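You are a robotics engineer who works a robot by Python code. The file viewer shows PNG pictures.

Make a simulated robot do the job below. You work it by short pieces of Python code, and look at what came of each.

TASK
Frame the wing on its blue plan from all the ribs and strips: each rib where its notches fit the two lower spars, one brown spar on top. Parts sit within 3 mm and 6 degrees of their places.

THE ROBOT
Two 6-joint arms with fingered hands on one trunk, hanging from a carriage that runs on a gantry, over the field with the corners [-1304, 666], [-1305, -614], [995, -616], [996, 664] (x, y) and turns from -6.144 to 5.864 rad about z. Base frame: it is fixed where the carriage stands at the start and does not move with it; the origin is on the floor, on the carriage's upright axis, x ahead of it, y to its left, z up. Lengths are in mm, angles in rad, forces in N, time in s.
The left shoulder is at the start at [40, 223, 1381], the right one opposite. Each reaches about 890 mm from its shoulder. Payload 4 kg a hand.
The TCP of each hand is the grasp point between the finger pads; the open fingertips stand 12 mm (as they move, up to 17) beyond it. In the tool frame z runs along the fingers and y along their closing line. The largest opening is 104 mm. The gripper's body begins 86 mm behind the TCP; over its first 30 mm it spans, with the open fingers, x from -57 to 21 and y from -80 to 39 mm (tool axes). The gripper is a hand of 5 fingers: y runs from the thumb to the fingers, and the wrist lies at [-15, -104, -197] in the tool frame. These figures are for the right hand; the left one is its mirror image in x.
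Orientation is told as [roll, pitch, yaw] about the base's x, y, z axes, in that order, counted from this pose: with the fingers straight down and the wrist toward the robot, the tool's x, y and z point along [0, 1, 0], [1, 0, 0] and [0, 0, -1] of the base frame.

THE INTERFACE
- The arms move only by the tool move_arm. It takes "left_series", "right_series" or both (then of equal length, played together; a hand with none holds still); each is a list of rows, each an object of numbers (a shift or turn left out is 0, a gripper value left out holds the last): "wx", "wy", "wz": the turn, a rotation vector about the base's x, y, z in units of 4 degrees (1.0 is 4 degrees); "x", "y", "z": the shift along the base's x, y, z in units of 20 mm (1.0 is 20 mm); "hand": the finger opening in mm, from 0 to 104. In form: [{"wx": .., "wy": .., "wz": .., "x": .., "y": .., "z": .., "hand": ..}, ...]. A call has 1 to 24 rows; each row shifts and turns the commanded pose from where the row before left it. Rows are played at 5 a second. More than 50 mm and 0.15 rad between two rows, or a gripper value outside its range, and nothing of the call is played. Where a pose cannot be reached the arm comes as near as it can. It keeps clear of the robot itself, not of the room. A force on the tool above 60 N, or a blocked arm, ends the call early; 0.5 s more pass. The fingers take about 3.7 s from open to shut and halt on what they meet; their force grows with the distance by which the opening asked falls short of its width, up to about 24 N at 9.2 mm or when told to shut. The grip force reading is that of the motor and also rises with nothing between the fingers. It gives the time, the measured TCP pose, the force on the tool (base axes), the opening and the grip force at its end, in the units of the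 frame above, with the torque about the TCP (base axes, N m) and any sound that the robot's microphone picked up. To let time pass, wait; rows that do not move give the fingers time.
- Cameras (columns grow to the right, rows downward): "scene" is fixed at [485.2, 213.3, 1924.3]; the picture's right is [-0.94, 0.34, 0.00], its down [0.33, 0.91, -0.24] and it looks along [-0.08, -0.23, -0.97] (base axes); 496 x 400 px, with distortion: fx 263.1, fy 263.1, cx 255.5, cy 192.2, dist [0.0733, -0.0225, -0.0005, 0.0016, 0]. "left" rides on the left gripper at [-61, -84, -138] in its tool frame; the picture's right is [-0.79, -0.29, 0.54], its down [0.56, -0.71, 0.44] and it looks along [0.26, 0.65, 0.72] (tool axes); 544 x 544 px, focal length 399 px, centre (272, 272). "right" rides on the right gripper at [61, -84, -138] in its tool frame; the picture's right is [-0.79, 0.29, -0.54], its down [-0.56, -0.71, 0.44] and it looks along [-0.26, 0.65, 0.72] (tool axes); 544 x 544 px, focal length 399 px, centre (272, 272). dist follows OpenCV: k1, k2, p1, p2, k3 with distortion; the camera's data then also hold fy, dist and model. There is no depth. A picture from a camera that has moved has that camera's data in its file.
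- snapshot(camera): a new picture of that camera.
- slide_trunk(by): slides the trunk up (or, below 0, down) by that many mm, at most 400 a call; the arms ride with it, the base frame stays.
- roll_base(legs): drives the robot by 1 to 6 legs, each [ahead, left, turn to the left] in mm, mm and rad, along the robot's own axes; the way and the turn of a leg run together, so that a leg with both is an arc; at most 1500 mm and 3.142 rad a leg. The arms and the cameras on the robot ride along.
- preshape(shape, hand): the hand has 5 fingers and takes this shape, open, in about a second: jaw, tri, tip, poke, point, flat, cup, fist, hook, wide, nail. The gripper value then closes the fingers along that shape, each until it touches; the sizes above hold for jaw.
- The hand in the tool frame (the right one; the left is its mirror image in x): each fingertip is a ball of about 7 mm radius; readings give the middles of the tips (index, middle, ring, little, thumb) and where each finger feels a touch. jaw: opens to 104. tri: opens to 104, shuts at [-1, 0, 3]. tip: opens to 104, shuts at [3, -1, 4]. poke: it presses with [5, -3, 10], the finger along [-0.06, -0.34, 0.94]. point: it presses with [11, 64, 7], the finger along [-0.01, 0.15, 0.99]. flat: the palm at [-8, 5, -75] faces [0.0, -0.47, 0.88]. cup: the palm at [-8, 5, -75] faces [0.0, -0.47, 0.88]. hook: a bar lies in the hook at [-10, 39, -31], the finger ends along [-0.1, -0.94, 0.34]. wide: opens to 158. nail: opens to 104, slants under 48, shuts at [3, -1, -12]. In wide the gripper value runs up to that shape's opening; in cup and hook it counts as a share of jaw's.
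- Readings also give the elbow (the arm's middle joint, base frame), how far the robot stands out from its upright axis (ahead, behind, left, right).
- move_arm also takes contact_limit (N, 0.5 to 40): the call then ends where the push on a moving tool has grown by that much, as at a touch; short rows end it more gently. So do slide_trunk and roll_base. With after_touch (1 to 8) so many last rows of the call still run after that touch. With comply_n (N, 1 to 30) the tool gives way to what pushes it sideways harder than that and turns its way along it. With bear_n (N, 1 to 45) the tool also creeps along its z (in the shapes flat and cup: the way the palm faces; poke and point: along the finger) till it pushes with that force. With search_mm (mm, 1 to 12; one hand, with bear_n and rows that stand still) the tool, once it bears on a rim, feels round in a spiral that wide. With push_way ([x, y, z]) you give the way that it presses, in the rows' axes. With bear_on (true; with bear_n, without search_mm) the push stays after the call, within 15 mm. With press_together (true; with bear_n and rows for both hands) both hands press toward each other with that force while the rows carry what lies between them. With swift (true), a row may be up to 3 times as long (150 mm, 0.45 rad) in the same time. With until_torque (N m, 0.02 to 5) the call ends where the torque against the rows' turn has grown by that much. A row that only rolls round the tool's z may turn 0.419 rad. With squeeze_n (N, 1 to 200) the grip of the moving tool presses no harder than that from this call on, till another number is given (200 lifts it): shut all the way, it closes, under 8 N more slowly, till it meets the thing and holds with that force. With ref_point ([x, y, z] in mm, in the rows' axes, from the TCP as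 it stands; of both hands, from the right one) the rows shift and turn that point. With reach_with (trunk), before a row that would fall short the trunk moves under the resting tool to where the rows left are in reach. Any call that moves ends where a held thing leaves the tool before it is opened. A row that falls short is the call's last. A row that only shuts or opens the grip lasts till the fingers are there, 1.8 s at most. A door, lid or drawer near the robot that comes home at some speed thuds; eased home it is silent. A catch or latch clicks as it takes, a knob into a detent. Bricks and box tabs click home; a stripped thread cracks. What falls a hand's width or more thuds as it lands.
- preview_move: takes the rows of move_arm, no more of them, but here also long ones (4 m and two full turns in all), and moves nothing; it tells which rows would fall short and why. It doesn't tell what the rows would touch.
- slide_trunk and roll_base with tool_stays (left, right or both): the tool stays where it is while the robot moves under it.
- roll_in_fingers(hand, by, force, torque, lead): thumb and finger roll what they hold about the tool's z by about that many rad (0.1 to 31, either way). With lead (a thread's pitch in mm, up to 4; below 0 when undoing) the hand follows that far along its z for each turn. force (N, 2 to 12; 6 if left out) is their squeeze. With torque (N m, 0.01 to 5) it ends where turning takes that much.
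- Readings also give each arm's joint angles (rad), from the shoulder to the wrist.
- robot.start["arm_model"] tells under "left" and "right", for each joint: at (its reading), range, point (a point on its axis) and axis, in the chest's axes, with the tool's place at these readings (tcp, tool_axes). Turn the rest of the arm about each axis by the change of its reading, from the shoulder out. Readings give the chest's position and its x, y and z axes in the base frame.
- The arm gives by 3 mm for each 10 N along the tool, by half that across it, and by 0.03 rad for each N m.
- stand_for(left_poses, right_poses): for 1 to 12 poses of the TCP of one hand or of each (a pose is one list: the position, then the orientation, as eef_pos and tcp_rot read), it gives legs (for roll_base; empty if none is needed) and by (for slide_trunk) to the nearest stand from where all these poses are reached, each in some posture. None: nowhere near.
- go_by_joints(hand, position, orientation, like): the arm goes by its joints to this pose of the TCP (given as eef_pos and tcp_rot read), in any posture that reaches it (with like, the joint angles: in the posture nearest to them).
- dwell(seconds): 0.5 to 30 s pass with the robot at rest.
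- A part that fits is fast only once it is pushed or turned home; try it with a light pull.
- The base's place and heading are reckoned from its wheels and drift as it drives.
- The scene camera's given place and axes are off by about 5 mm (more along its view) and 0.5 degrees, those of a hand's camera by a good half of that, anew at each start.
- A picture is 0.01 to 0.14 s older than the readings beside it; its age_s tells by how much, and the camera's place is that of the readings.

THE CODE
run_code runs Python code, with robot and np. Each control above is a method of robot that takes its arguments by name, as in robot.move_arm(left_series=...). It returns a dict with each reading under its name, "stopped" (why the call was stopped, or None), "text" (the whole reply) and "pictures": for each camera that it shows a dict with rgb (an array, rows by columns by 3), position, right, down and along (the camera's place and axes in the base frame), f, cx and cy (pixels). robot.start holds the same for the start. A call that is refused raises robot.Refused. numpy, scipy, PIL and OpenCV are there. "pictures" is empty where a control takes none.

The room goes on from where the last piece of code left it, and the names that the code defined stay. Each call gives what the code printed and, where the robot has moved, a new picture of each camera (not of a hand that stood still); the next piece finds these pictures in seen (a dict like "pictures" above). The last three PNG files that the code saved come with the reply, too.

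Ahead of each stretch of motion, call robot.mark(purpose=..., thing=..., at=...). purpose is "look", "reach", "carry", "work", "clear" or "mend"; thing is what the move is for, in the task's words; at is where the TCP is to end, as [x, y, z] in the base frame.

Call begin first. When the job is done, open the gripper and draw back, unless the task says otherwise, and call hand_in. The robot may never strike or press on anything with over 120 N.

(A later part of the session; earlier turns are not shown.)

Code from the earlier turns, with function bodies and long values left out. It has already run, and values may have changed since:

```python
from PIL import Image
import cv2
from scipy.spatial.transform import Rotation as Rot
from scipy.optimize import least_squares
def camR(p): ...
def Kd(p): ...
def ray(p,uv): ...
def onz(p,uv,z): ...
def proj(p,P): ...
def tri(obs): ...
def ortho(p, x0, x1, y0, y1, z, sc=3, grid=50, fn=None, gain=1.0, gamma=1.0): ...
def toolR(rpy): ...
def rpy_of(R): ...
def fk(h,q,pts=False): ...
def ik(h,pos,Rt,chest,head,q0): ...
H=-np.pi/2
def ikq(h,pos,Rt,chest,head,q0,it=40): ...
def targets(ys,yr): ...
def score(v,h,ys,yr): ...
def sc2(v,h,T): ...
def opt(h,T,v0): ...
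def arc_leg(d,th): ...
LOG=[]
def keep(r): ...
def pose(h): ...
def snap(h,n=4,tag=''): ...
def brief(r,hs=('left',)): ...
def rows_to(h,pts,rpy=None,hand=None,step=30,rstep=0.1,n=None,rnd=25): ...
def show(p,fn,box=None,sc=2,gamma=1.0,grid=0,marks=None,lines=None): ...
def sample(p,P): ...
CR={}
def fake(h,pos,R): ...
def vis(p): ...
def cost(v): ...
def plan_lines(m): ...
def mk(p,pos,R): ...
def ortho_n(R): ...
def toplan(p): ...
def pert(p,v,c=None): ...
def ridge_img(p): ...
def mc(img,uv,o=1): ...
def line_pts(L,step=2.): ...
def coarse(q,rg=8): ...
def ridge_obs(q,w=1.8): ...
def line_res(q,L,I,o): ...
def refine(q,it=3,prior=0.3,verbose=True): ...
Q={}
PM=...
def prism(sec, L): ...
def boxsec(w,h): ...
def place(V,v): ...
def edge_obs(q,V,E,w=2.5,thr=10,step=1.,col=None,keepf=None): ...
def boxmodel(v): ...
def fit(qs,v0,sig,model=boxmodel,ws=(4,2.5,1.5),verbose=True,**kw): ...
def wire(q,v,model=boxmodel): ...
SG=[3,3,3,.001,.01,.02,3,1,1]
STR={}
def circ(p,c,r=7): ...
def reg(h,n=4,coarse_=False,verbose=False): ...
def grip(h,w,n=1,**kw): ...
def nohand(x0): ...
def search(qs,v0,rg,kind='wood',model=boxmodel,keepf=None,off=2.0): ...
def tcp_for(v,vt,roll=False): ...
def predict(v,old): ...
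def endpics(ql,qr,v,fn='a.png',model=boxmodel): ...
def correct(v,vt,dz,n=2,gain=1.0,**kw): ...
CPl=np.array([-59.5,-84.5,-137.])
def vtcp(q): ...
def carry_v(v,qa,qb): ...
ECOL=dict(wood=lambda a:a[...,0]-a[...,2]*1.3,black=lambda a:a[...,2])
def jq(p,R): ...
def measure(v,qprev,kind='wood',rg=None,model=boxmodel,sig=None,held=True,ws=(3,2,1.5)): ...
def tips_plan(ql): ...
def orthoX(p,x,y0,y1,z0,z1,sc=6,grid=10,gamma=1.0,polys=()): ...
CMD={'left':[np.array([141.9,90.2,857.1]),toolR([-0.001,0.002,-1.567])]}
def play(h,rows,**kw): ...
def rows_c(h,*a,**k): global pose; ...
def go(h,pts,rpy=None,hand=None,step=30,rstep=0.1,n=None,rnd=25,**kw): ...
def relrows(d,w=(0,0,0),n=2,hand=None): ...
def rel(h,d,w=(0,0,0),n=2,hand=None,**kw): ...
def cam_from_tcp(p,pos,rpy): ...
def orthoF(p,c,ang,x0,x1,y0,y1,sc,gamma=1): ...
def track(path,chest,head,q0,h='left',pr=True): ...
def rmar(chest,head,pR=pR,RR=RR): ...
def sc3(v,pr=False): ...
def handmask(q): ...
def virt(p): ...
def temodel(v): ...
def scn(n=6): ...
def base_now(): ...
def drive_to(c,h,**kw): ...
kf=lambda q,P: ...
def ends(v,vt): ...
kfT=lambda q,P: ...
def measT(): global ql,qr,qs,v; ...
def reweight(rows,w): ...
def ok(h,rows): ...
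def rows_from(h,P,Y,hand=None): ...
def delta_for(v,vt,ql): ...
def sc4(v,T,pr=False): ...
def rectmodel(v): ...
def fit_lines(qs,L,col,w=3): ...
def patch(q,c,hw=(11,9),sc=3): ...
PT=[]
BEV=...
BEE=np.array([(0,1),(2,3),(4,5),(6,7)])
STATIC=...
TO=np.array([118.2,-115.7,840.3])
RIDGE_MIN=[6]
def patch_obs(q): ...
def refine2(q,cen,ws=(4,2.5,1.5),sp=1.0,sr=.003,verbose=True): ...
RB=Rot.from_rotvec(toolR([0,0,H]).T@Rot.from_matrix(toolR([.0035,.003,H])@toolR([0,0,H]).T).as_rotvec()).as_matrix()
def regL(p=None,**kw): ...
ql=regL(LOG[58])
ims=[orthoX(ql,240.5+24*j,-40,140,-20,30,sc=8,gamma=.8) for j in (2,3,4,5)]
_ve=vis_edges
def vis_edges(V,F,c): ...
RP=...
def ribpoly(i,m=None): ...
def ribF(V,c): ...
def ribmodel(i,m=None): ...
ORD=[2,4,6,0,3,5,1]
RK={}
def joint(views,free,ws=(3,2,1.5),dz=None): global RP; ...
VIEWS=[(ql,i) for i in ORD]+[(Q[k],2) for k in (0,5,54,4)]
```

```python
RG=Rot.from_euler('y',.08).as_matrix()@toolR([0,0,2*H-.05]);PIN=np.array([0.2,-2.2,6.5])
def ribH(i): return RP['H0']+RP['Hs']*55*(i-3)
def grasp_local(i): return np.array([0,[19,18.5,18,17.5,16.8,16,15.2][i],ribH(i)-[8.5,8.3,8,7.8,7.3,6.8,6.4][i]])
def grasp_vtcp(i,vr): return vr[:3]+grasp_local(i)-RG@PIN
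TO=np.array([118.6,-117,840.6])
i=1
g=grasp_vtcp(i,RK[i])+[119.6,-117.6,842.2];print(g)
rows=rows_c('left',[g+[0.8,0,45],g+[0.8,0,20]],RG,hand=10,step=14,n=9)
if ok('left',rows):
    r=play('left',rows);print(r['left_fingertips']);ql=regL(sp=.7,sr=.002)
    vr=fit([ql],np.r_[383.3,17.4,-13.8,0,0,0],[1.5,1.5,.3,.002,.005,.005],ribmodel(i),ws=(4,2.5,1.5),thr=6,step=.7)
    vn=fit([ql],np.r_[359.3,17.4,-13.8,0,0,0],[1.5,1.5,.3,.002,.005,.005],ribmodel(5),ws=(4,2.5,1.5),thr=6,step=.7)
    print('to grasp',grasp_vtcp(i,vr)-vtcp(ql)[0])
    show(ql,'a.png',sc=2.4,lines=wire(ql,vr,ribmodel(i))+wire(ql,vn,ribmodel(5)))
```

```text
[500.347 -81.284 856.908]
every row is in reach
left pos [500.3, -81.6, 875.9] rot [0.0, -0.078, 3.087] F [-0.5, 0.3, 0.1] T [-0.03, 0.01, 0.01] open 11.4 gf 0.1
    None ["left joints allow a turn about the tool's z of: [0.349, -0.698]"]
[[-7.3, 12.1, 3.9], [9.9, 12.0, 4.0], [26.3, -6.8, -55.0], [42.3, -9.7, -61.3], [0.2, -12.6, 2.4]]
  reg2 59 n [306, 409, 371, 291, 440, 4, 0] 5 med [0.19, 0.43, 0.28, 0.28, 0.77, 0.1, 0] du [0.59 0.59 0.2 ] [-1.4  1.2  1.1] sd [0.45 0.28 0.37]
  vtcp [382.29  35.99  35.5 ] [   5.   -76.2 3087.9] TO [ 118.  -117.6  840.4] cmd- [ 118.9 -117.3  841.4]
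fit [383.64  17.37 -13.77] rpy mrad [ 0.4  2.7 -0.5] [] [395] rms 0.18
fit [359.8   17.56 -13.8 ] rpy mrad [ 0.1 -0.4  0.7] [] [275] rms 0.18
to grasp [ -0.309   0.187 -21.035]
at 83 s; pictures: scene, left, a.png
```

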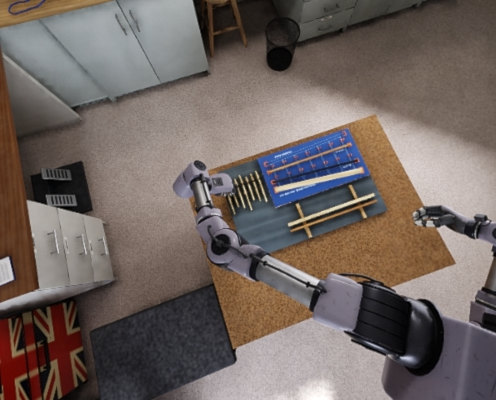

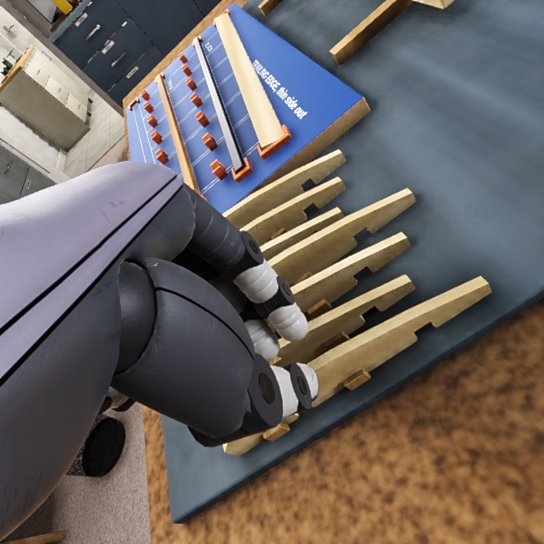

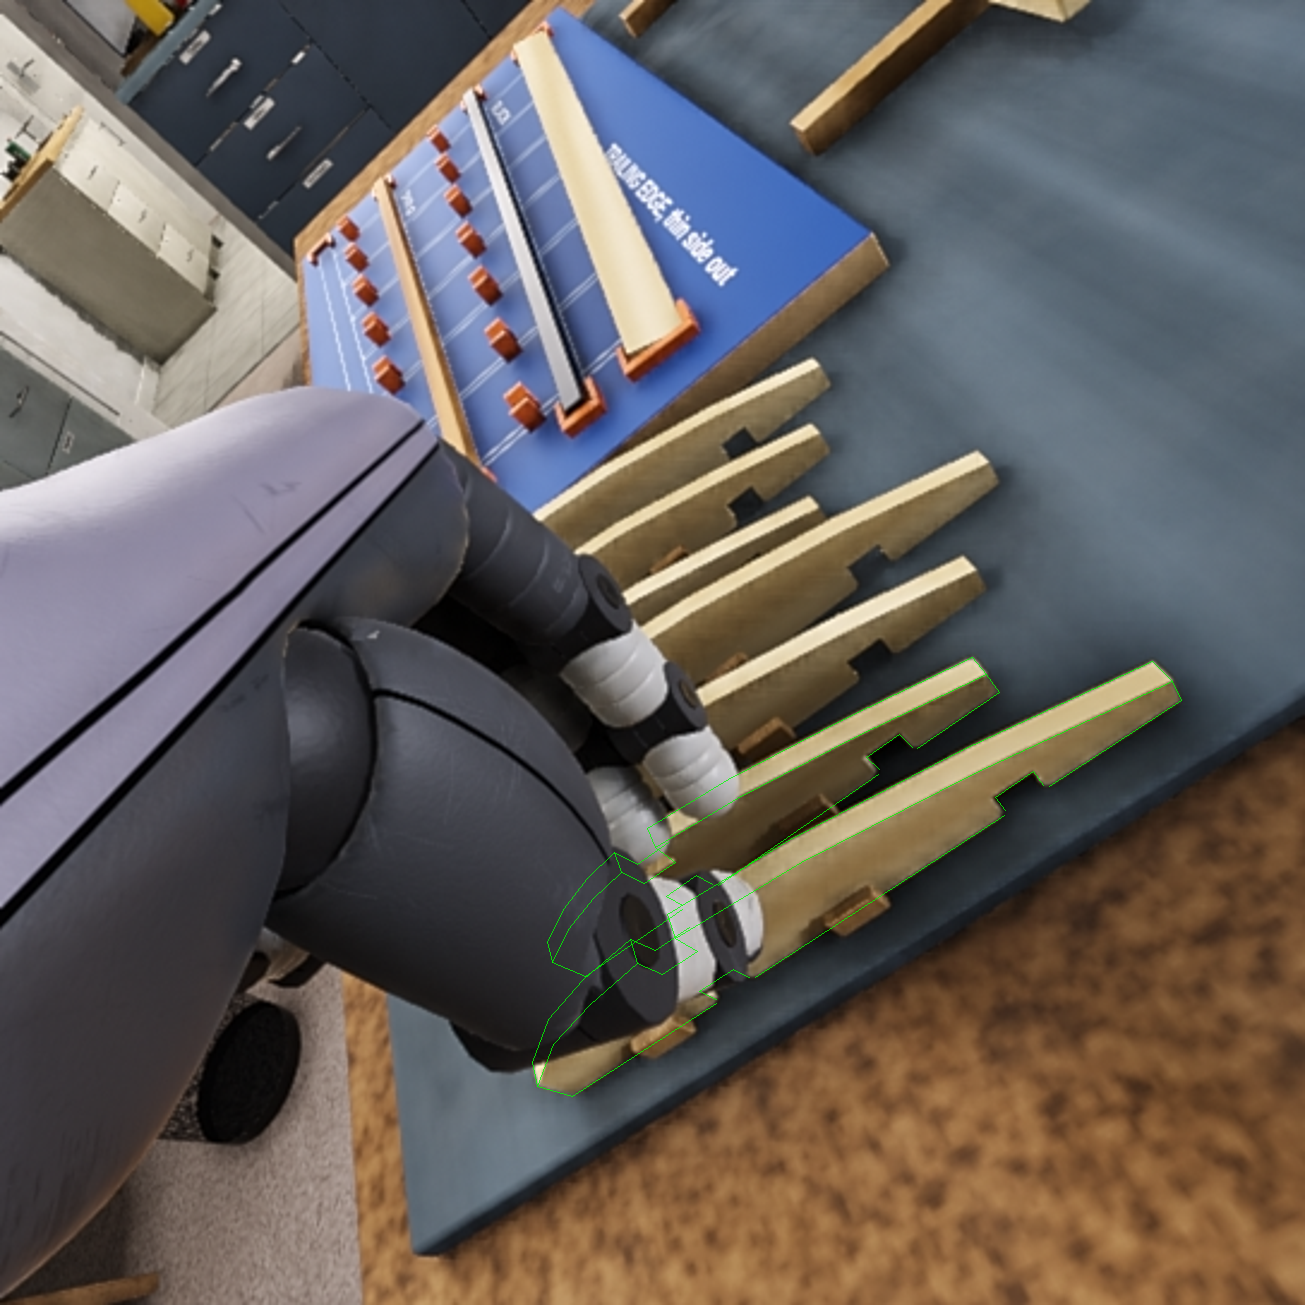

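```python
r=rel('left',[0.6,0.2,-21],n=5,contact_limit=3)
if not r['stopped']:
    r=play('left',[dict(x=-0.8/20,hand=1.2),dict(hand=1.2)],squeeze_n=10);print(r['left_fingertips'])
    ql=regL(sp=.7,sr=.002)
    vr=fit([ql],vr,[1,.5,.3,.01,.03,.02],ribmodel(i),ws=(4,2.5,1.5),thr=6,step=.7)
    print('to grasp',grasp_vtcp(i,vr)-vtcp(ql)[0])
    show(ql,'a.png',(200,200,544,500),sc=4,lines=wire(ql,vr,ribmodel(i))+wire(ql,vn,ribmodel(5)))
```

```text
left pos [500.1, -81.7, 856.5] rot [0.0, -0.079, 3.089] F [-0.1, 0.7, 2.1] T [0.01, 0.06, -0.01] open 11.3 gf 0.0
    None ['left_touch: [-, [10.9, 24.8, 3.9], -, -, -]', "left joints allow a turn about the tool's z of: [0.0, -1.222]"]
left pos [501.3, -81.8, 854.7] rot [0.0, -0.078, 3.087] F [0.3, 0.6, -0.4] T [-0.02, 0.03, -0.01] open 0.8 gf 10.0
    None ['left_touch: [[-5.8, 2.2, 3.0], [10.4, 1.1, 4.4], -, -, [1.1, -3.5, 3.2]]', "left joints allow a turn about the tool's z of: [0.0, -1.222]"]
[[-5.9, 6.5, 3.5], [10.1, 6.2, 4.3], [25.9, -7.0, -61.8], [41.8, -10.1, -66.7], [-0.3, -7.7, 2.9]]
  reg2 60 n [234, 364, 399, 253, 434, 0, 0] 5 med [0.17, 0.46, 0.29, 0.27, 0.81, 0, 0] du [-0.17  0.68  0.83] [-1.2  1.  -0.3] sd [0.45 0.28 0.35]
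  vtcp [382.53  35.88  14.93] [   4.8  -76.  3086.6] TO [ 118.8 -117.7  839.8] cmd- [ 118.4 -117.   841. ]
fit [384.25  17.25 -13.74] rpy mrad [12.9  3.2 11.4] [] [351] rms 0.17
to grasp [ 0.063  0.178 -0.437]
at 87 s; pictures: scene, left, a.png
```

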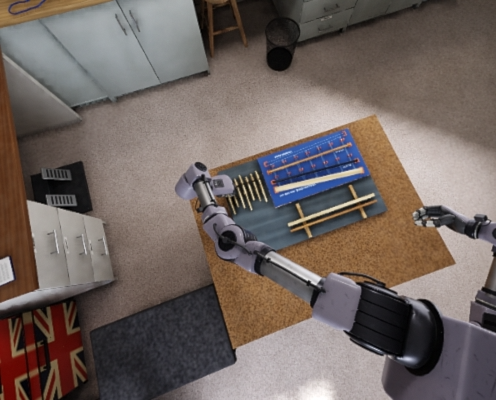

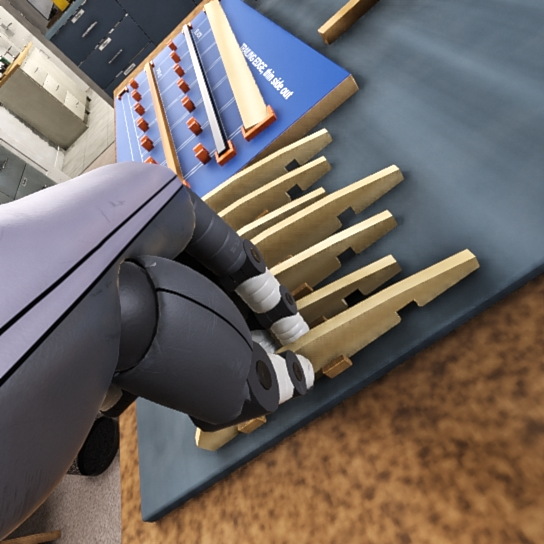

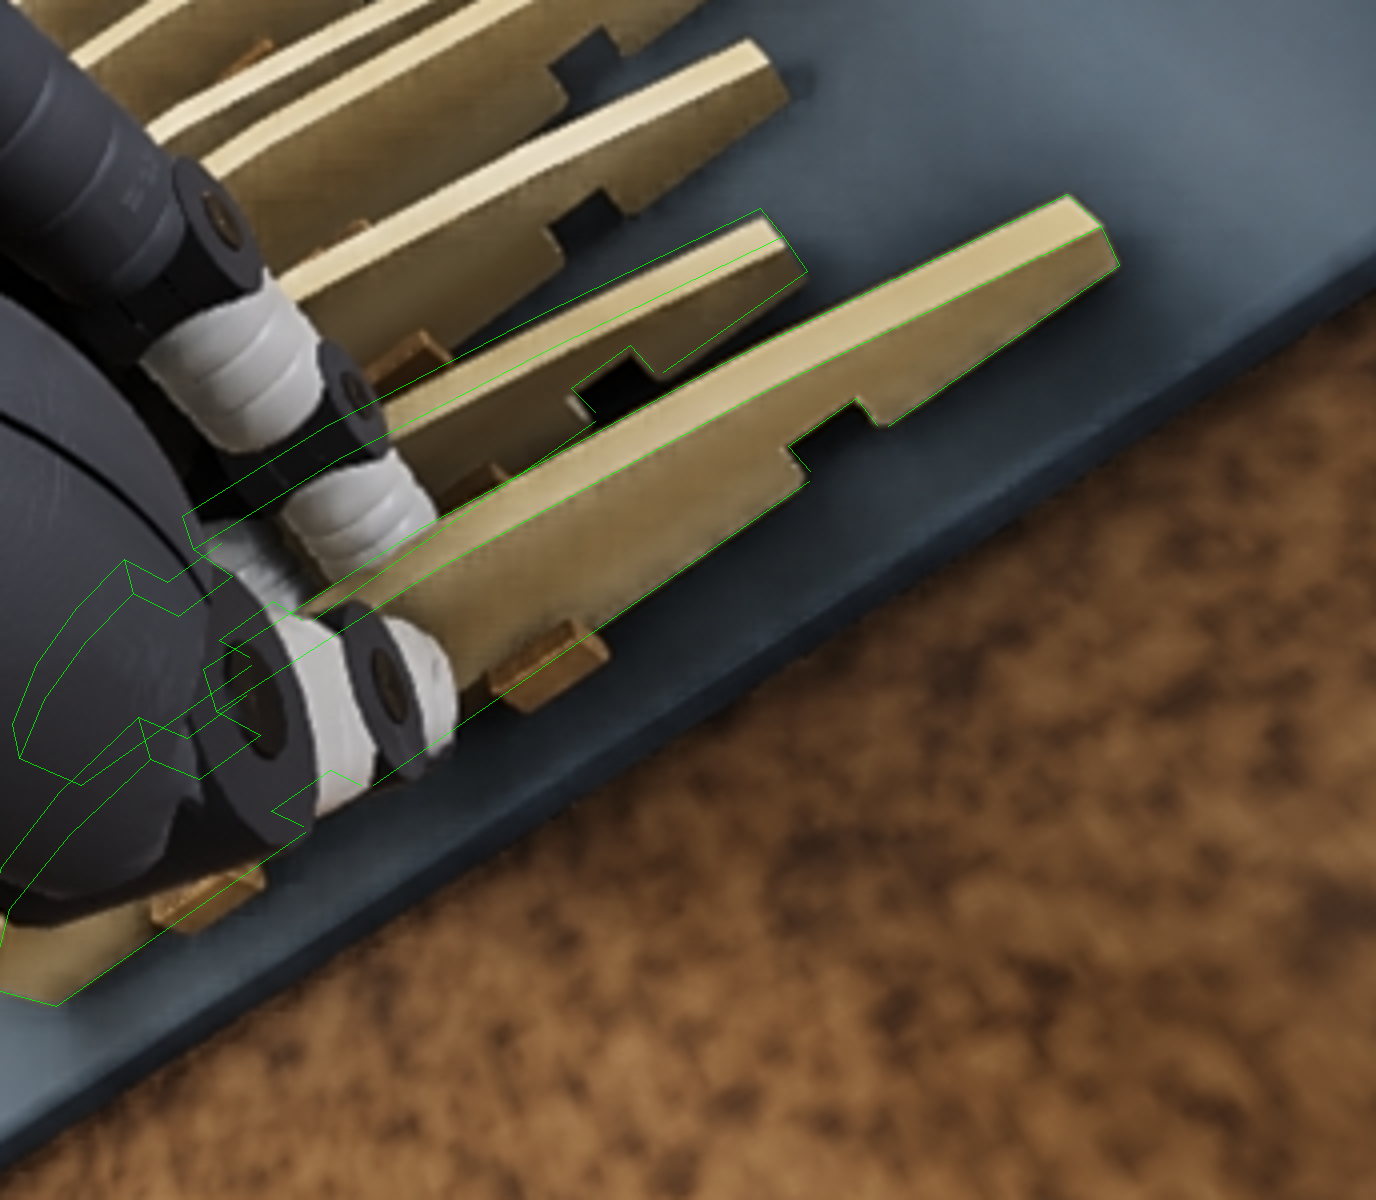

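```python
def spar_y(nm,x): vv=STATIC[nm][0];return vv[1]+np.tan(vv[5])*(x-vv[0])
def rib_target(i):
    x=55*(i-3);e1=spar_y('b',x);e2=spar_y('k',x)-(PM['rc']+PM['rs']*x);return np.array([x,(e1+e2)/2,0,0,0,0.])
def rib_delta(vr,vt,ql):
    a,R=vtcp(ql);dR=Rot.from_euler('xyz',vt[3:6]).as_matrix()@Rot.from_euler('xyz',vr[3:6]).as_matrix().T
    return np.array(vt[:3])+dR@(a-vr[:3])-a,dR
def rib_err(i,vr):
    x=55*(i-3);yr=PM['rc']+PM['rs']*x;P=place(np.array([[0,0,0],[0,yr,0.]]),vr)
    print('  front notch',(P[0]-[x,spar_y('b',x),0]).round(2),'rear notch',(P[1]-[x,spar_y('k',x),0]).round(2),'lean %.0f'%(vr[4]*1000))
def rib_meas(held=True,sig=(.5,.4,.5,.01,.02,.015)):
    global ql,vr
    q=regL()
    if held: vr=carry_v(vr,ql,q);print('  pred');rib_err(i,vr)
    ql=q;vr=fit([ql],vr,sig,ribmodel(i),ws=(4,2.5,1.5),thr=6,step=.7);rib_err(i,vr)
    show(ql,'a.png',(150,170,544,544),sc=3.4,gamma=.8,lines=wire(ql,vr,ribmodel(i))+[np.linspace(a,b,2) for nm in ('b','k','te') for a,b in clipw(wire(ql,*STATIC[nm][:2]),55*(i-3)+60)])
def clipw(W,xm):
    out=[]
    for a,b in W:
        if a[0]>b[0]:a,b=b,a
        if a[0]>xm: continue
        if b[0]>xm: b=a+(b-a)*(xm-a[0])/(b[0]-a[0])
        out.append((a,b))
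    return out
def rib_carry(zc):
    d,dR=rib_delta(vr,rib_target(i)+[0,0,15,0,0,0],ql);p0,Ra=CMD['left'];pt=p0+d;z=p0[2]+zc+13.8
    rows=relrows([0,0,3],n=1)+relrows([0,0,7],n=1)
    CMD['left'][0]=p0+[0,0,10];r2=rows_c('left',[[p0[0],p0[1],z],[pt[0],pt[1],z],pt],dR@Ra,step=30,rnd=14,n=int(min(22,9+abs(d[0])/36)));CMD['left'][0]=p0
    rows+=r2
    if ok('left',rows):
        robot.mark(purpose='carry',thing='rib %d'%(i+1),at=[float(x) for x in pt-[0,0,15]]);play('left',rows);return True
TO=np.array([118.2,-116.2,840.7])
if rib_carry(34): rib_meas(sig=(1,.4,.7,.015,.04,.02))
```

```text
every row is in reach
left pos [6.3, -99.2, 884.3] rot [0.016, -0.077, 3.078] F [0.0, -0.2, 0.4] T [0.0, 0.01, -0.03] open 1.7 gf 9.9
    None ['left_touch: [[-6.8, 3.2, 3.3], [9.7, 1.2, 2.5], -, -, [0.6, -3.2, 2.8]]', "left joints allow a turn about the tool's z of: [0.524, -2.967]"]
  reg2 61 n [278, 107, 55, 154, 106, 0, 0] 0 med [0.18, 0.55, 0.3, 0.36, 1.12, 0, 0] du [-0.02  0.98  0.12] [-1.   0.2  1.9] sd [0.07 0.12 0.15]
  vtcp [-111.92   17.98   43.72] [  20.5  -74.2 3079.8] TO [ 118.2 -117.2  840.6] cmd- [ 118.7 -116.1  840.7]
  pred
  front notch [-0.28 -1.01 15.35] rear notch [-0.7  -0.83 15.14] lean 2
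fit [-109.74   -0.86   15.43] rpy mrad [26.  13.1 30.4] [] [354] rms 0.24
  front notch [ 0.26 -0.75 15.43] rear notch [-1.89 -0.63 17.29] lean 13
at 92 s; pictures: scene, left, a.png
```

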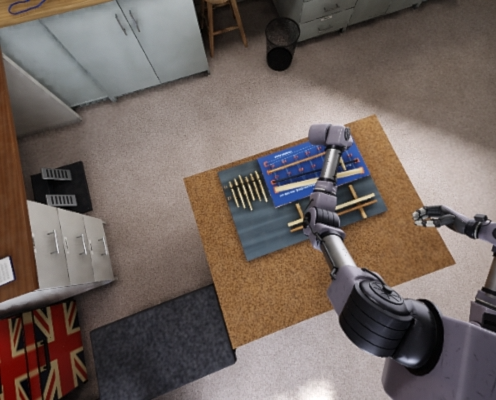

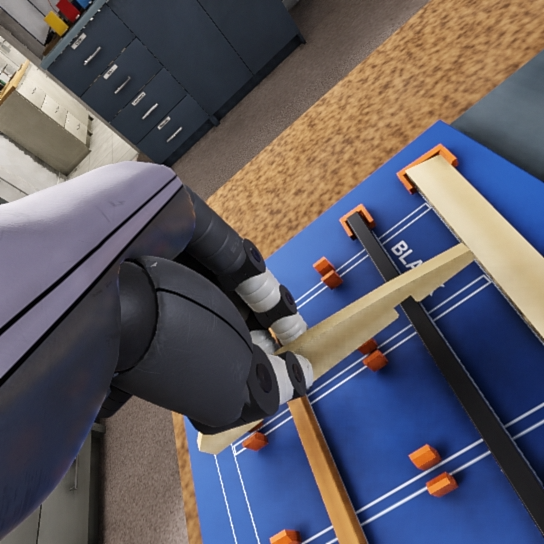

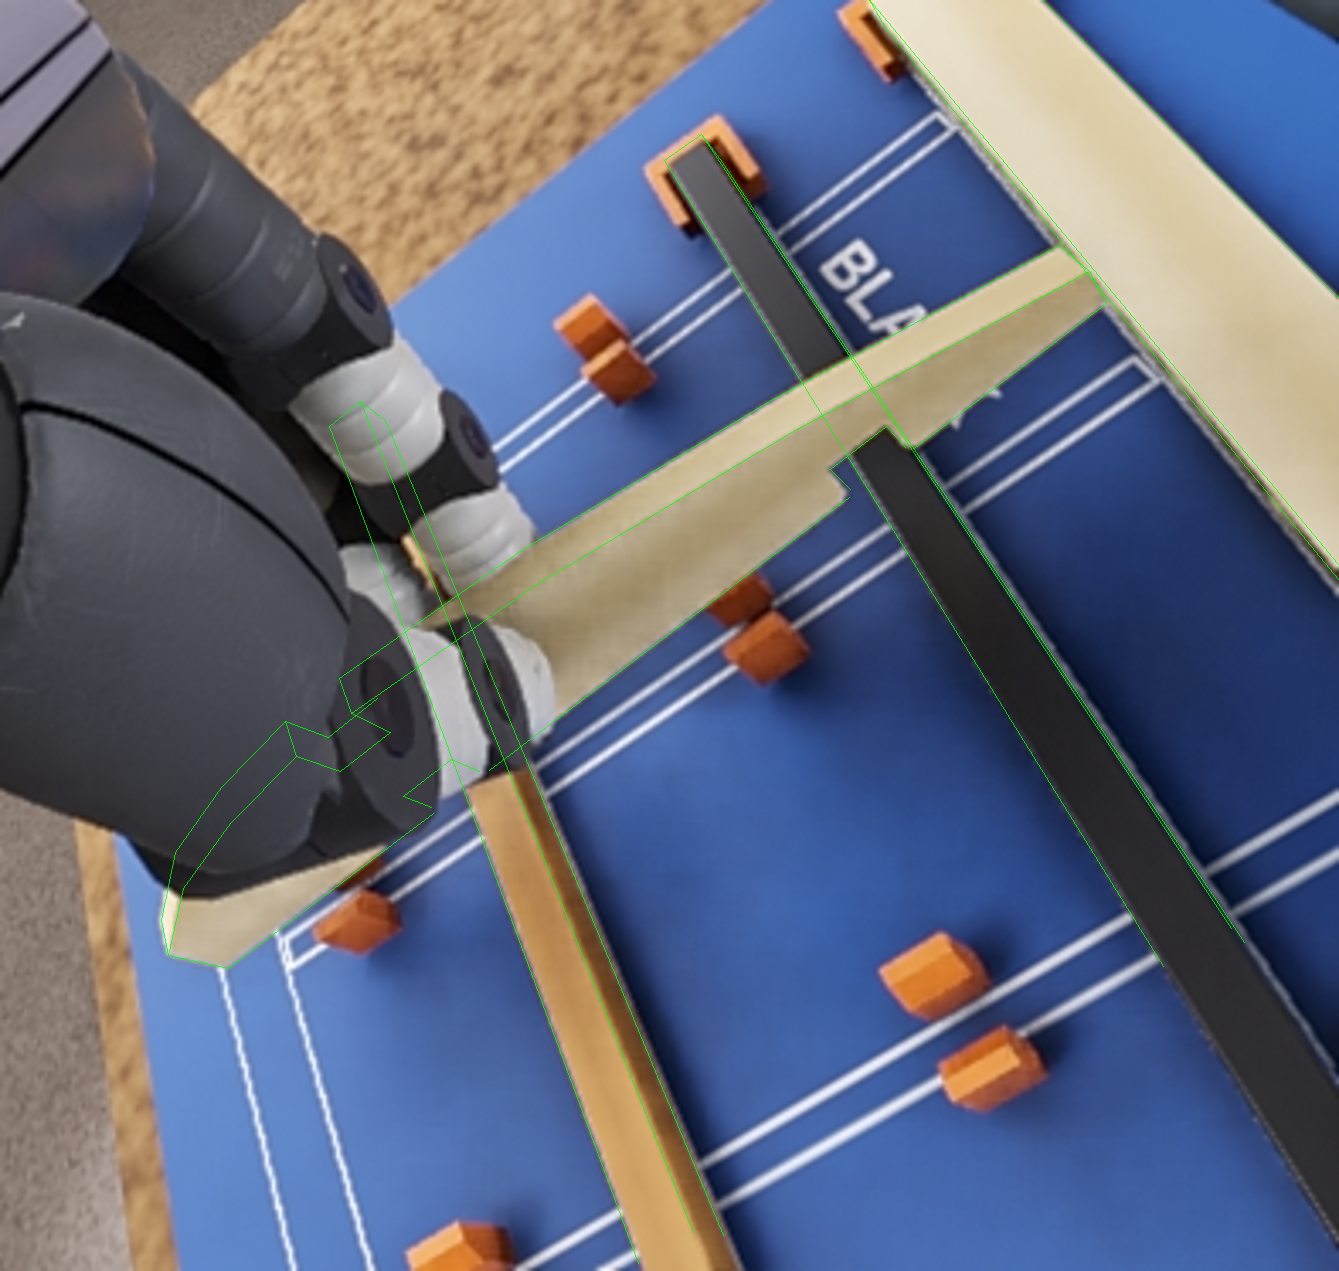

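```python
def regR():
    p=snap('right');prev=[k for k in Q if LOG[k]['cam']=='right' and np.linalg.norm(LOG[k]['position']-p['position'])<3]
    if prev: b=Q[prev[-1]];q=mk(p,b['position'],camR(b))
    else:
        q=toplan(p);a=toplan(LOG[5]);b=Q[5];q=mk(q,q['position']+camR(q).T@(camR(a)@(b['position']-a['position'])),camR(b)@camR(a).T@camR(q))
    q=refine2(q,np.array([-100,100,0.]),sp=1.5 if not prev else .3,sr=.004 if not prev else .001);Q[p['id']]=q;return q
qr=regR()
v2=fit([ql,qr],vr,(1,.4,.7,.015,.04,.02),ribmodel(i),ws=(2.5,1.5),thr=6,step=.7,keepf=lambda q,P:(q['cam']=='left')|(P[:,1]>35));rib_err(i,v2)
show(qr,'b.png',(0,20,170,190),7,lines=wire(qr,v2,ribmodel(i)))
```

```text
reg2 62 n [102, 289, 207, 212, 151, 352, 366] 0 med [0.06, 0.35, 0.2, 0.26, 0.87, 1.0, 0.44] du [1.7  1.49 0.05] [8.4 0.7 1.2] sd [0.39 0.52 0.54]
fit [-108.61   -0.81   17.35] rpy mrad [27.4 26.5 29.6] [] [351, 286] rms 0.29
  front notch [ 1.39 -0.71 17.35] rear notch [-0.67 -0.59 19.31] lean 26
at 92 s; pictures: b.png
```

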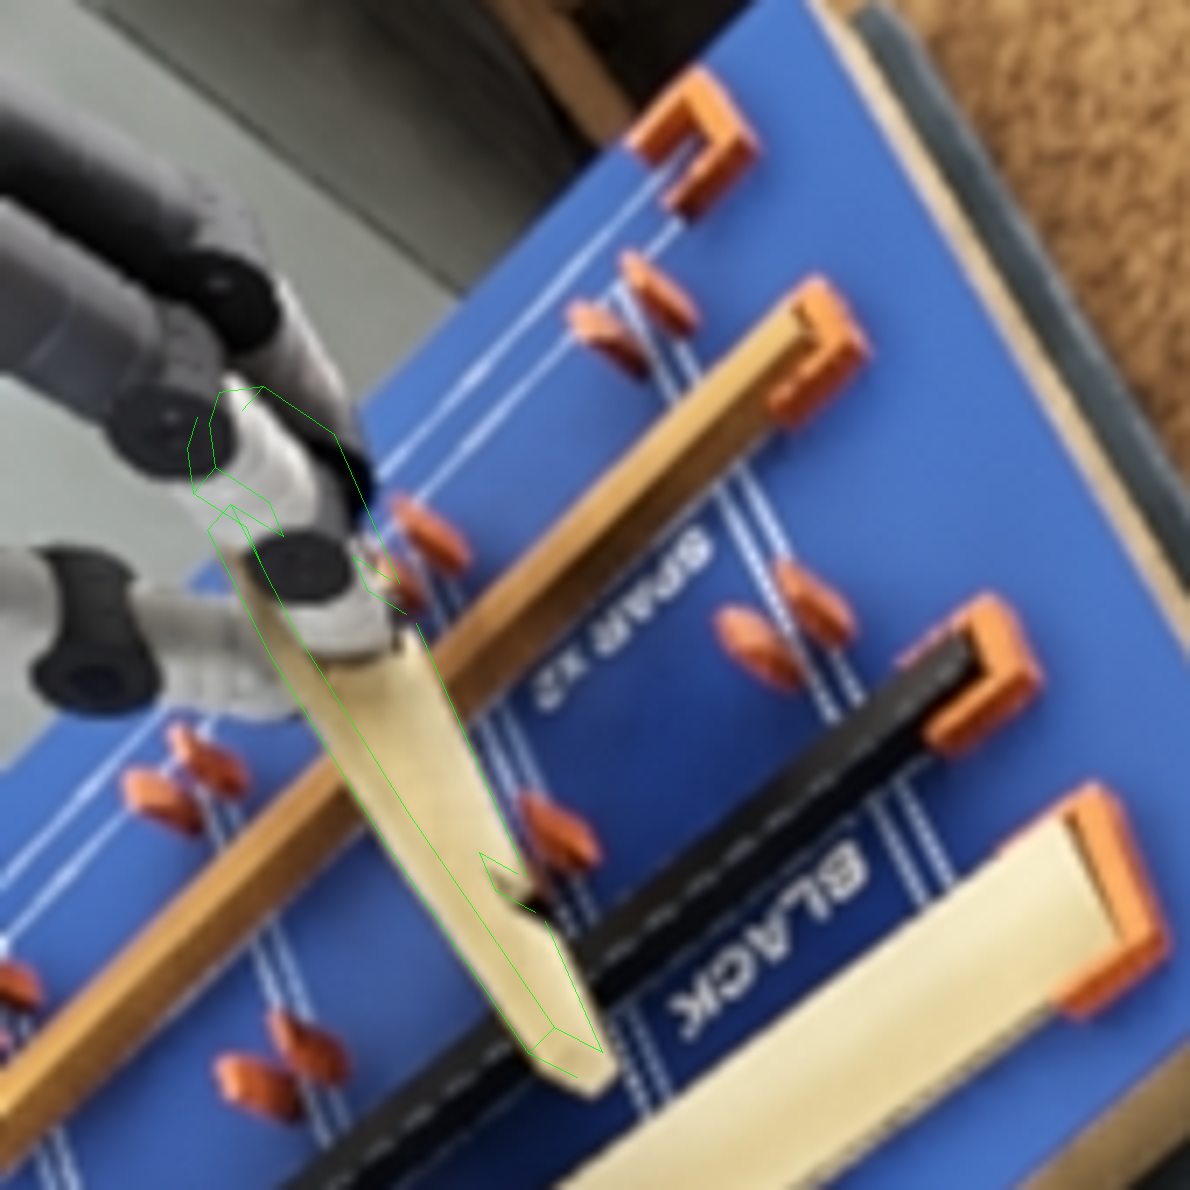

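```python
def temodel2(v):
    V,F=prism([(-v[7]/2,0),(v[7]/2,0),(v[7]/2,v[9]),(-v[7]/2,v[8])],v[6]);return place(V,v),F
vte=fit([Q[k] for k in (41,42,44,46,48,52,54,55,56,58,59,61)],[0,104.4,0,0,0,-.1125,380,19.8,7.9,3],[.01,1,.01,.0001,.0001,.003,.01,1,1,1],temodel2,ws=(3,2,1.5),col=ECOL['wood'],keepf=lambda q,P:np.abs(P[:,0])<172)
vle=fit([Q[k] for k in (46,47,55,58,59)],STR['le'],SG,ws=(3,2,1.5),thr=5);print(STR['le'])
STATIC['te']=(vte,temodel2,'wood',172)
show(qr,'a.png',(0,0,250,400),3.3,lines=sum([[np.linspace(a,b,2) for a,b in clipw(wire(qr,*STATIC[nm][:2]),100)] for nm in STATIC],[])+list(plan_lines(PM)[6:16])+list(BEV[BEE][[1,3]]))
for rx in (0,.013,.026):
    v2=fit([ql],np.r_[vr[:3],rx,vr[4],vr[5]+(.026-rx)*.6],(1,.4,.5,.0003,.04,.02),ribmodel(i),ws=(2.5,1.5),thr=6,step=.7)
    print(proj(qr,place(np.array([[0,105,0.]]),v2)))
v2=fit([ql,qr],np.r_[vr[:3],0,vr[4],vr[5]+.015],(1,.4,.5,.015,.04,.02),ribmodel(i),ws=(2.5,1.5),thr=6,step=.7,keepf=lambda q,P:(q['cam']=='left')|(P[:,1]>35));rib_err(i,v2)
show(qr,'b.png',(0,20,170,190),7,lines=wire(qr,v2,ribmodel(i)))
```

```text
fit [ -0.   104.38   0.01] rpy mrad [   0.     0.  -113.2] [380.    21.04   8.42   2.96] [235, 437, 341, 330, 293, 278, 330, 641, 231, 673, 665, 151] rms 0.34
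fit [  2.86 233.8   11.38] rpy mrad [ 0.  12.9  7. ] [389.74  10.96  10.7 ] [32, 454, 469, 329, 19] rms 0.24
[  3.05  237.929   4.257   0.      0.001   0.    379.976  11.78   10.398]
fit [-109.5    -0.93   15.61] rpy mrad [ 0.  11.9 48.7] [] [342] rms 0.22
[[ 89.612 171.597]]
fit [-109.71   -0.32   15.51] rpy mrad [13.  16.5 38.4] [] [346] rms 0.21
[[ 88.157 172.081]]
fit [-109.68   -0.82   15.52] rpy mrad [26.  13.5 30.3] [] [351] rms 0.23
[[ 86.246 171.698]]
fit [-109.75   -0.97   15.07] rpy mrad [-7.   9.7 54.6] [] [346, 201] rms 0.29
  front notch [ 0.25 -0.87 15.07] rear notch [-3.66 -0.8  14.57] lean 10
at 92 s; pictures: a.png, b.png
```

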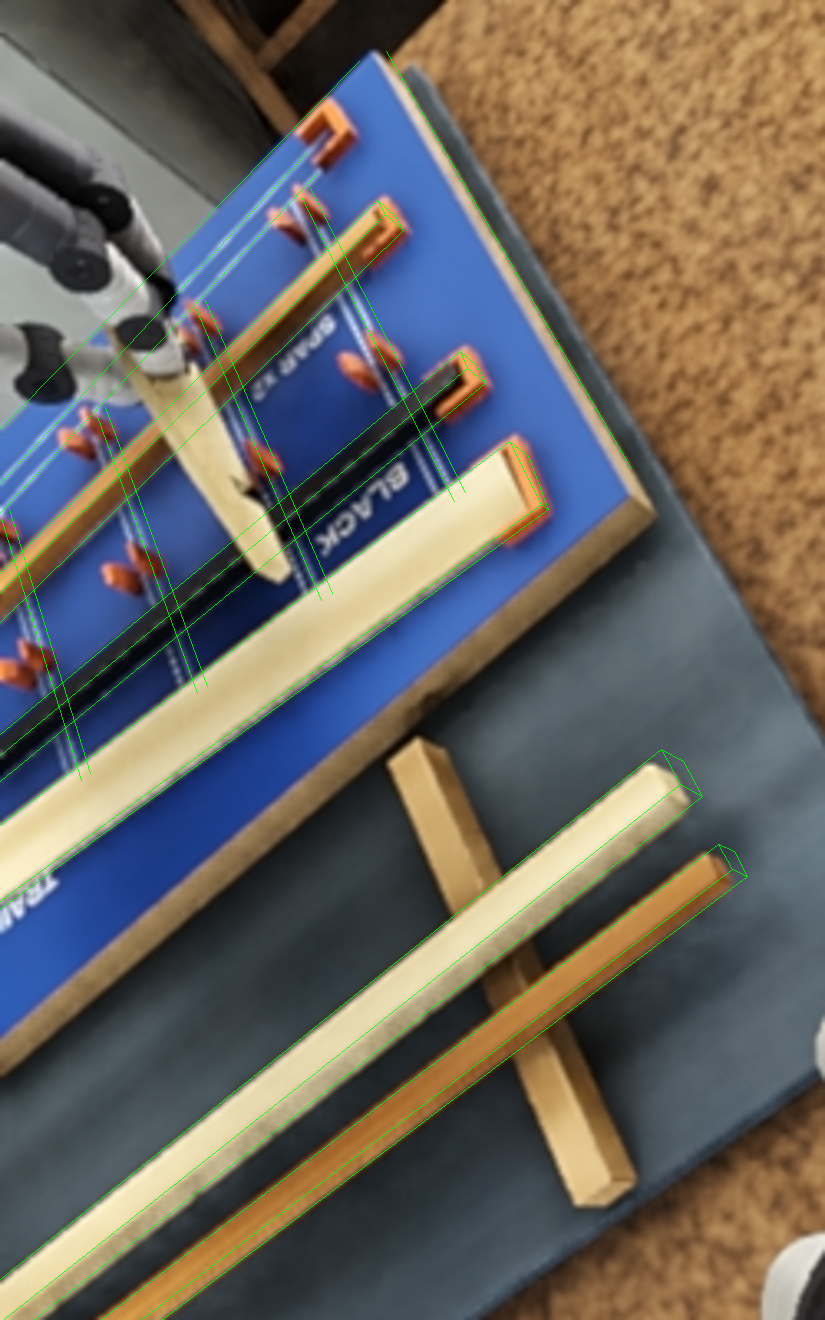

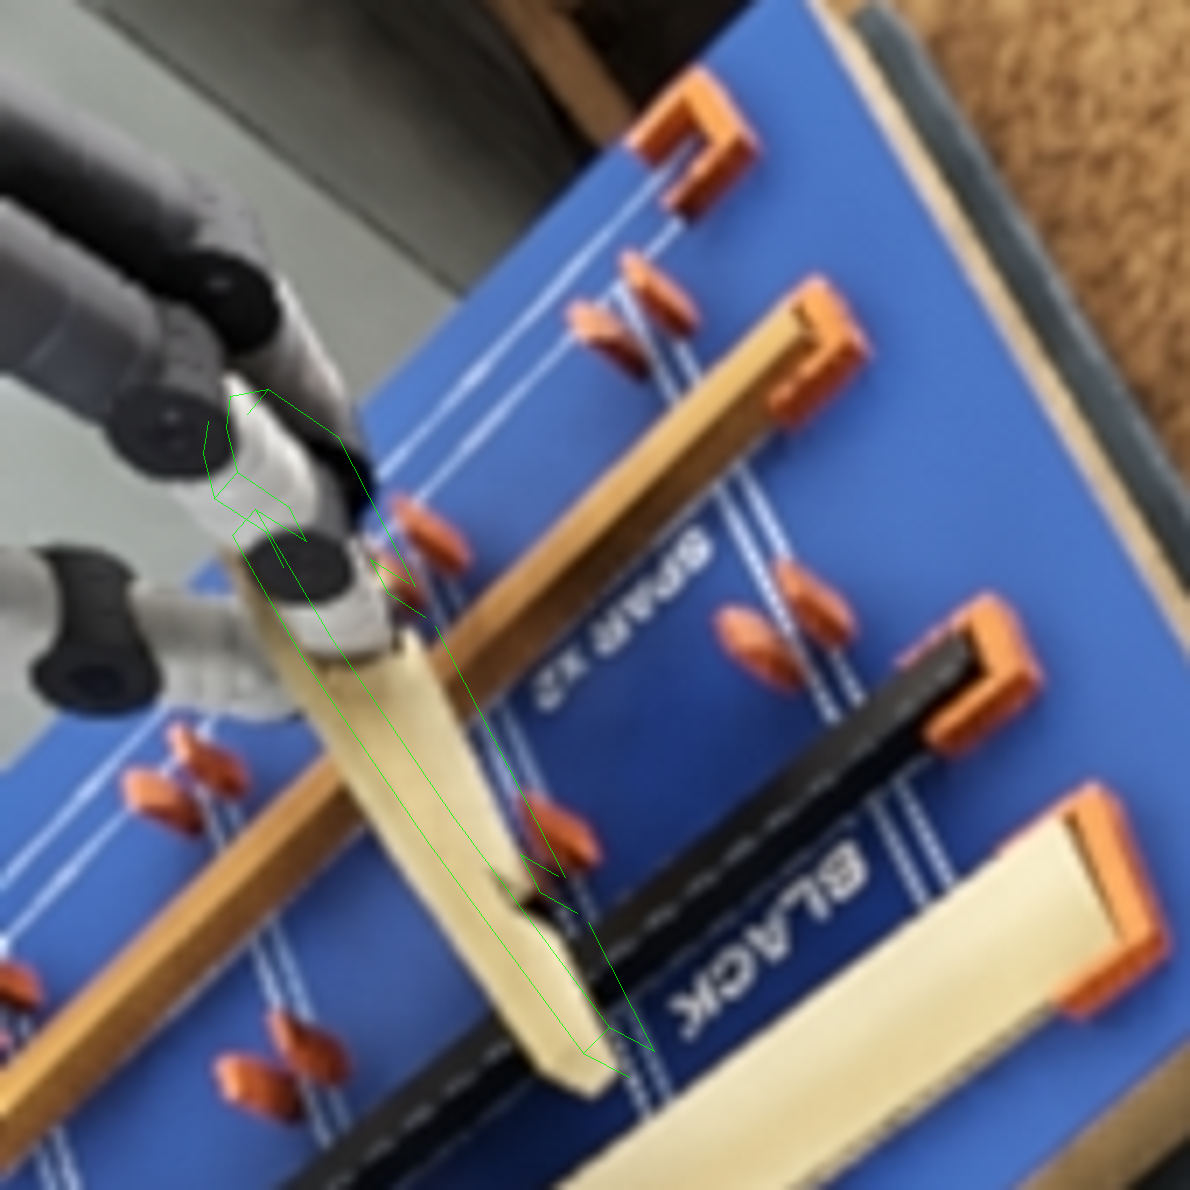

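```python
STATIC['te']=(np.array([0,104.4,0,0,0,-.1125,380,20.2,8,3]),temodel2,'pale',172)
PP=np.array([(-215,-77,0),(-215,153,0),(-187,232,10),(-187,262,6)],float);UU=np.array([(112.6,15),(191.4,146.8),(197.1,230.7),(214,257)])
p=LOG[62];q=toplan(p);a=toplan(LOG[5]);b=Q[5];q=mk(q,q['position']+camR(q).T@(camR(a)@(b['position']-a['position'])),camR(b)@camR(a).T@camR(q))
print(proj(q,PP)-UU);cen=np.array([-100,100,0.])
o=least_squares(lambda u:np.r_[(proj(pert(q,u,cen),PP)-UU).ravel(),u*[.2,.2,1,2,2,1]],np.zeros(6));print(o.x,o.fun[:8])
le_s=STATIC.pop('le')
qr=refine2(pert(q,o.x,cen),cen,ws=(2,1.5,1.5),sp=.7,sr=.002);Q[62]=qr
v2=fit([ql,qr],np.r_[vr[:3],.013,vr[4],.038],(1,.4,.5,.015,.04,.02),ribmodel(i),ws=(3,2.5,1.5),thr=6,step=.7,keepf=lambda q,P:(q['cam']=='left')|(P[:,1]>35));rib_err(i,v2)
show(qr,'b.png',(0,20,170,190),7,lines=wire(qr,v2,ribmodel(i))+list(plan_lines(PM)[6:16]))
show(qr,'a.png',(100,200,260,360),6,lines=wire(qr,STR['le'])[:0]+[np.linspace(a,b,2) for k in ('le','b2') for a,b in clipw(wire(qr,STR[k]),0)])
```

```text
[[ 1.971 -0.258]
 [ 1.575  2.297]
 [ 0.969 -2.369]
 [ 1.448  0.421]]
[-1.028  0.326 -0.628  0.102 -0.092 -0.323] [ 0.626 -0.2    0.191  2.311 -0.439 -2.325  0.051  0.46 ]
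  reg2 62 n [127, 165, 202, 206, 254, 369] 2 med [0.1, 0.8, 0.2, 0.5, 0.35, 0.2] du [-0.43  0.02 -0.97] [1.  1.3 0.8] sd [0.22 0.32 0.32]
fit [-110.06   -0.1    15.  ] rpy mrad [ 9.9 17.5 40.3] [] [338, 305] rms 0.21
  front notch [-0.06 -0.   15.  ] rear notch [-2.92  0.12 15.71] lean 17
at 92 s; pictures: b.png, a.png
```

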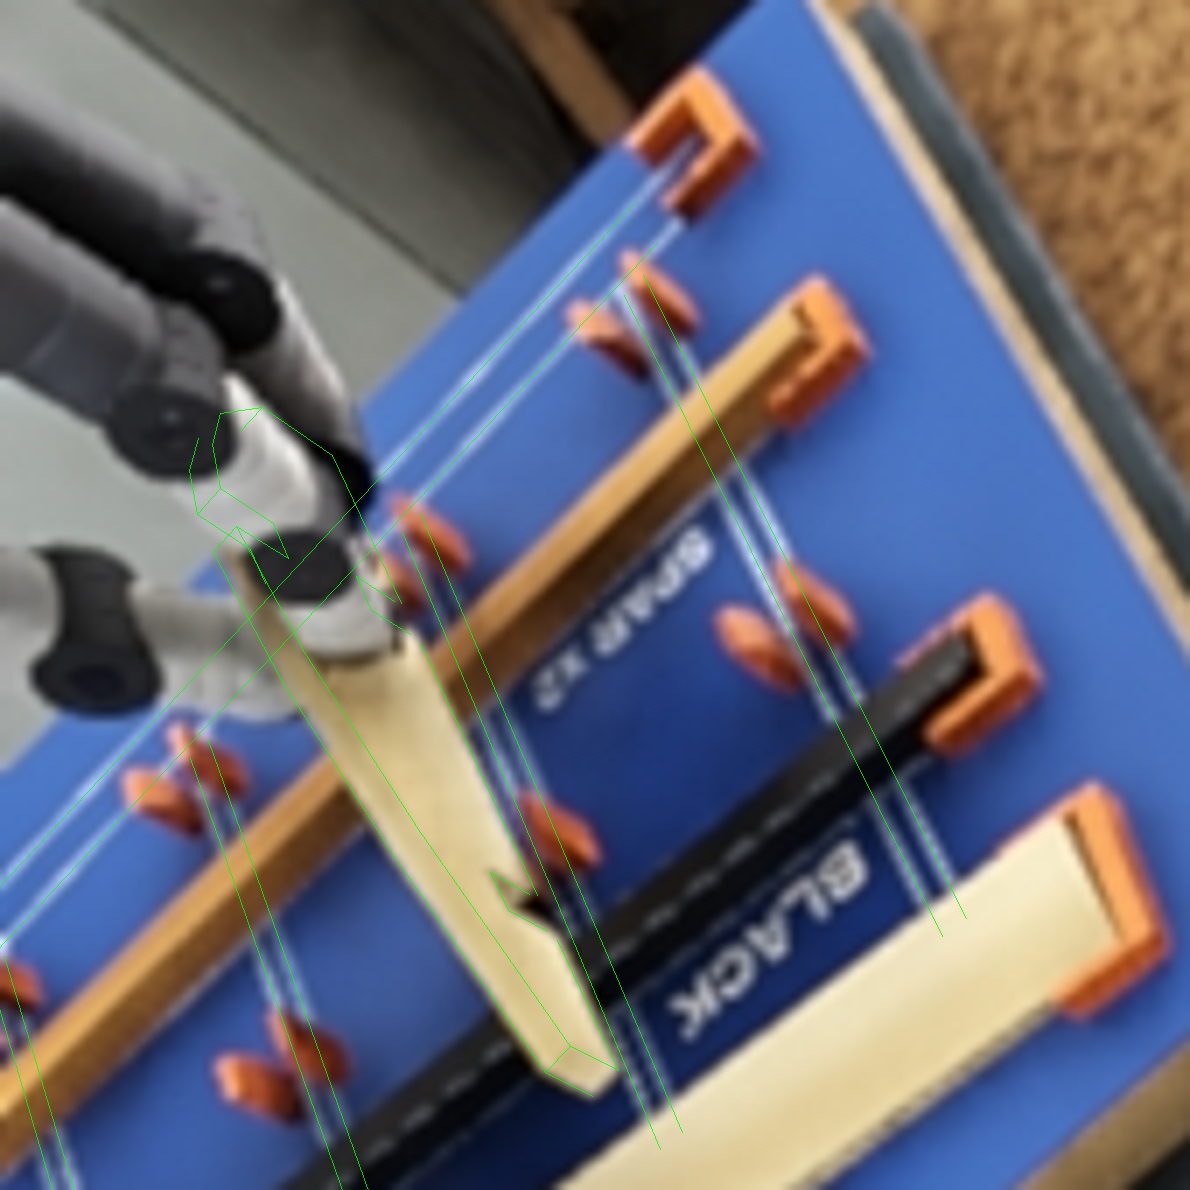

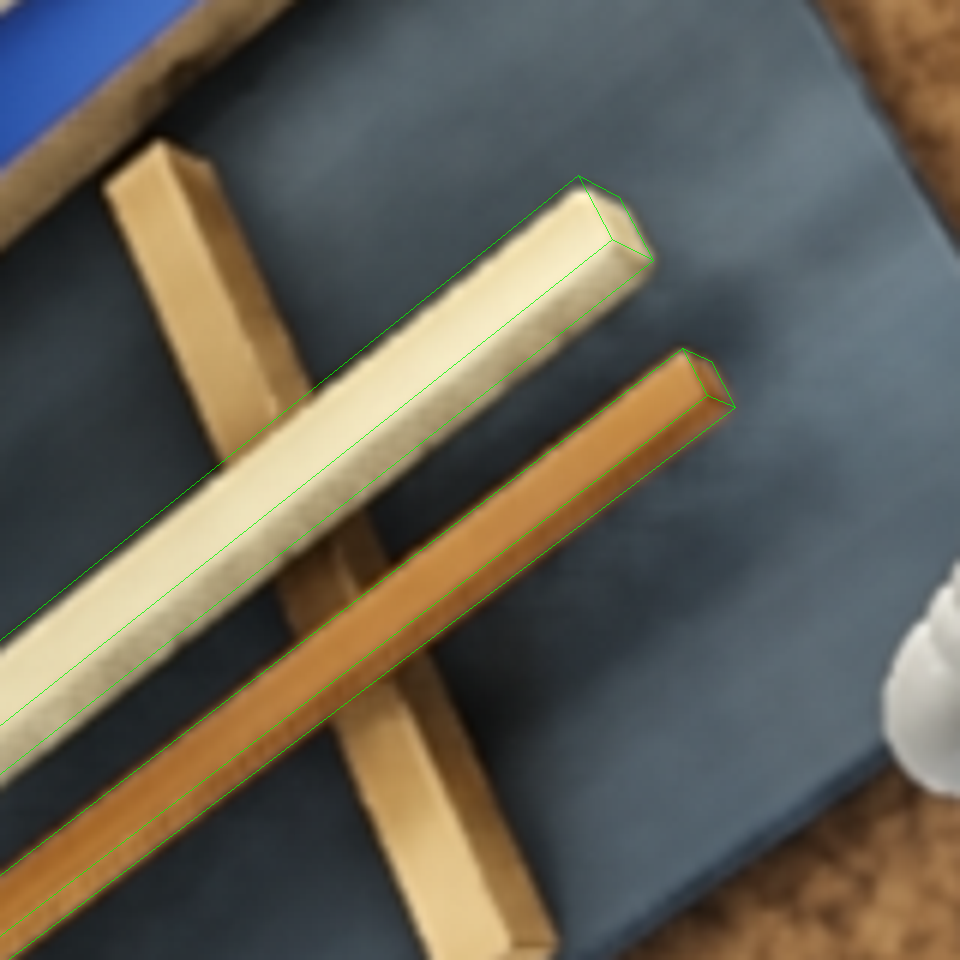

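```python
def inframe(q,v):
    R=Rot.from_euler('xyz',v[3:6]).as_matrix();return mk(q,R.T@(q['position']-v[:3]),camR(q)@R)
def ribface(q,v,i,y0,y1,sc=16,z0=-4,z1=16): return np.array(orthoX(inframe(q,v),2.6,y0,y1,z0,z1,sc=sc,grid=5,gamma=.8,polys=[ribpoly(i)]))
v60=np.array([384.25,17.25,-13.74,.0129,.0032,.0114]);v59=np.array([383.64,17.37,-13.77,0,.0027,-.0005])
ims=[np.hstack([ribface(q,vv,1,-52,-36),ribface(q,vv,1,60,112)]) for q,vv in ((Q[59],v59),(Q[60],v60),(ql,v2))]
ims.append(np.hstack([ribface(Q[59],vn,5,-52,-36),ribface(Q[59],vn,5,38,90)]))
Image.fromarray(np.vstack(ims)).save('a.png')
```

```text
at 92 s; pictures: a.png
```

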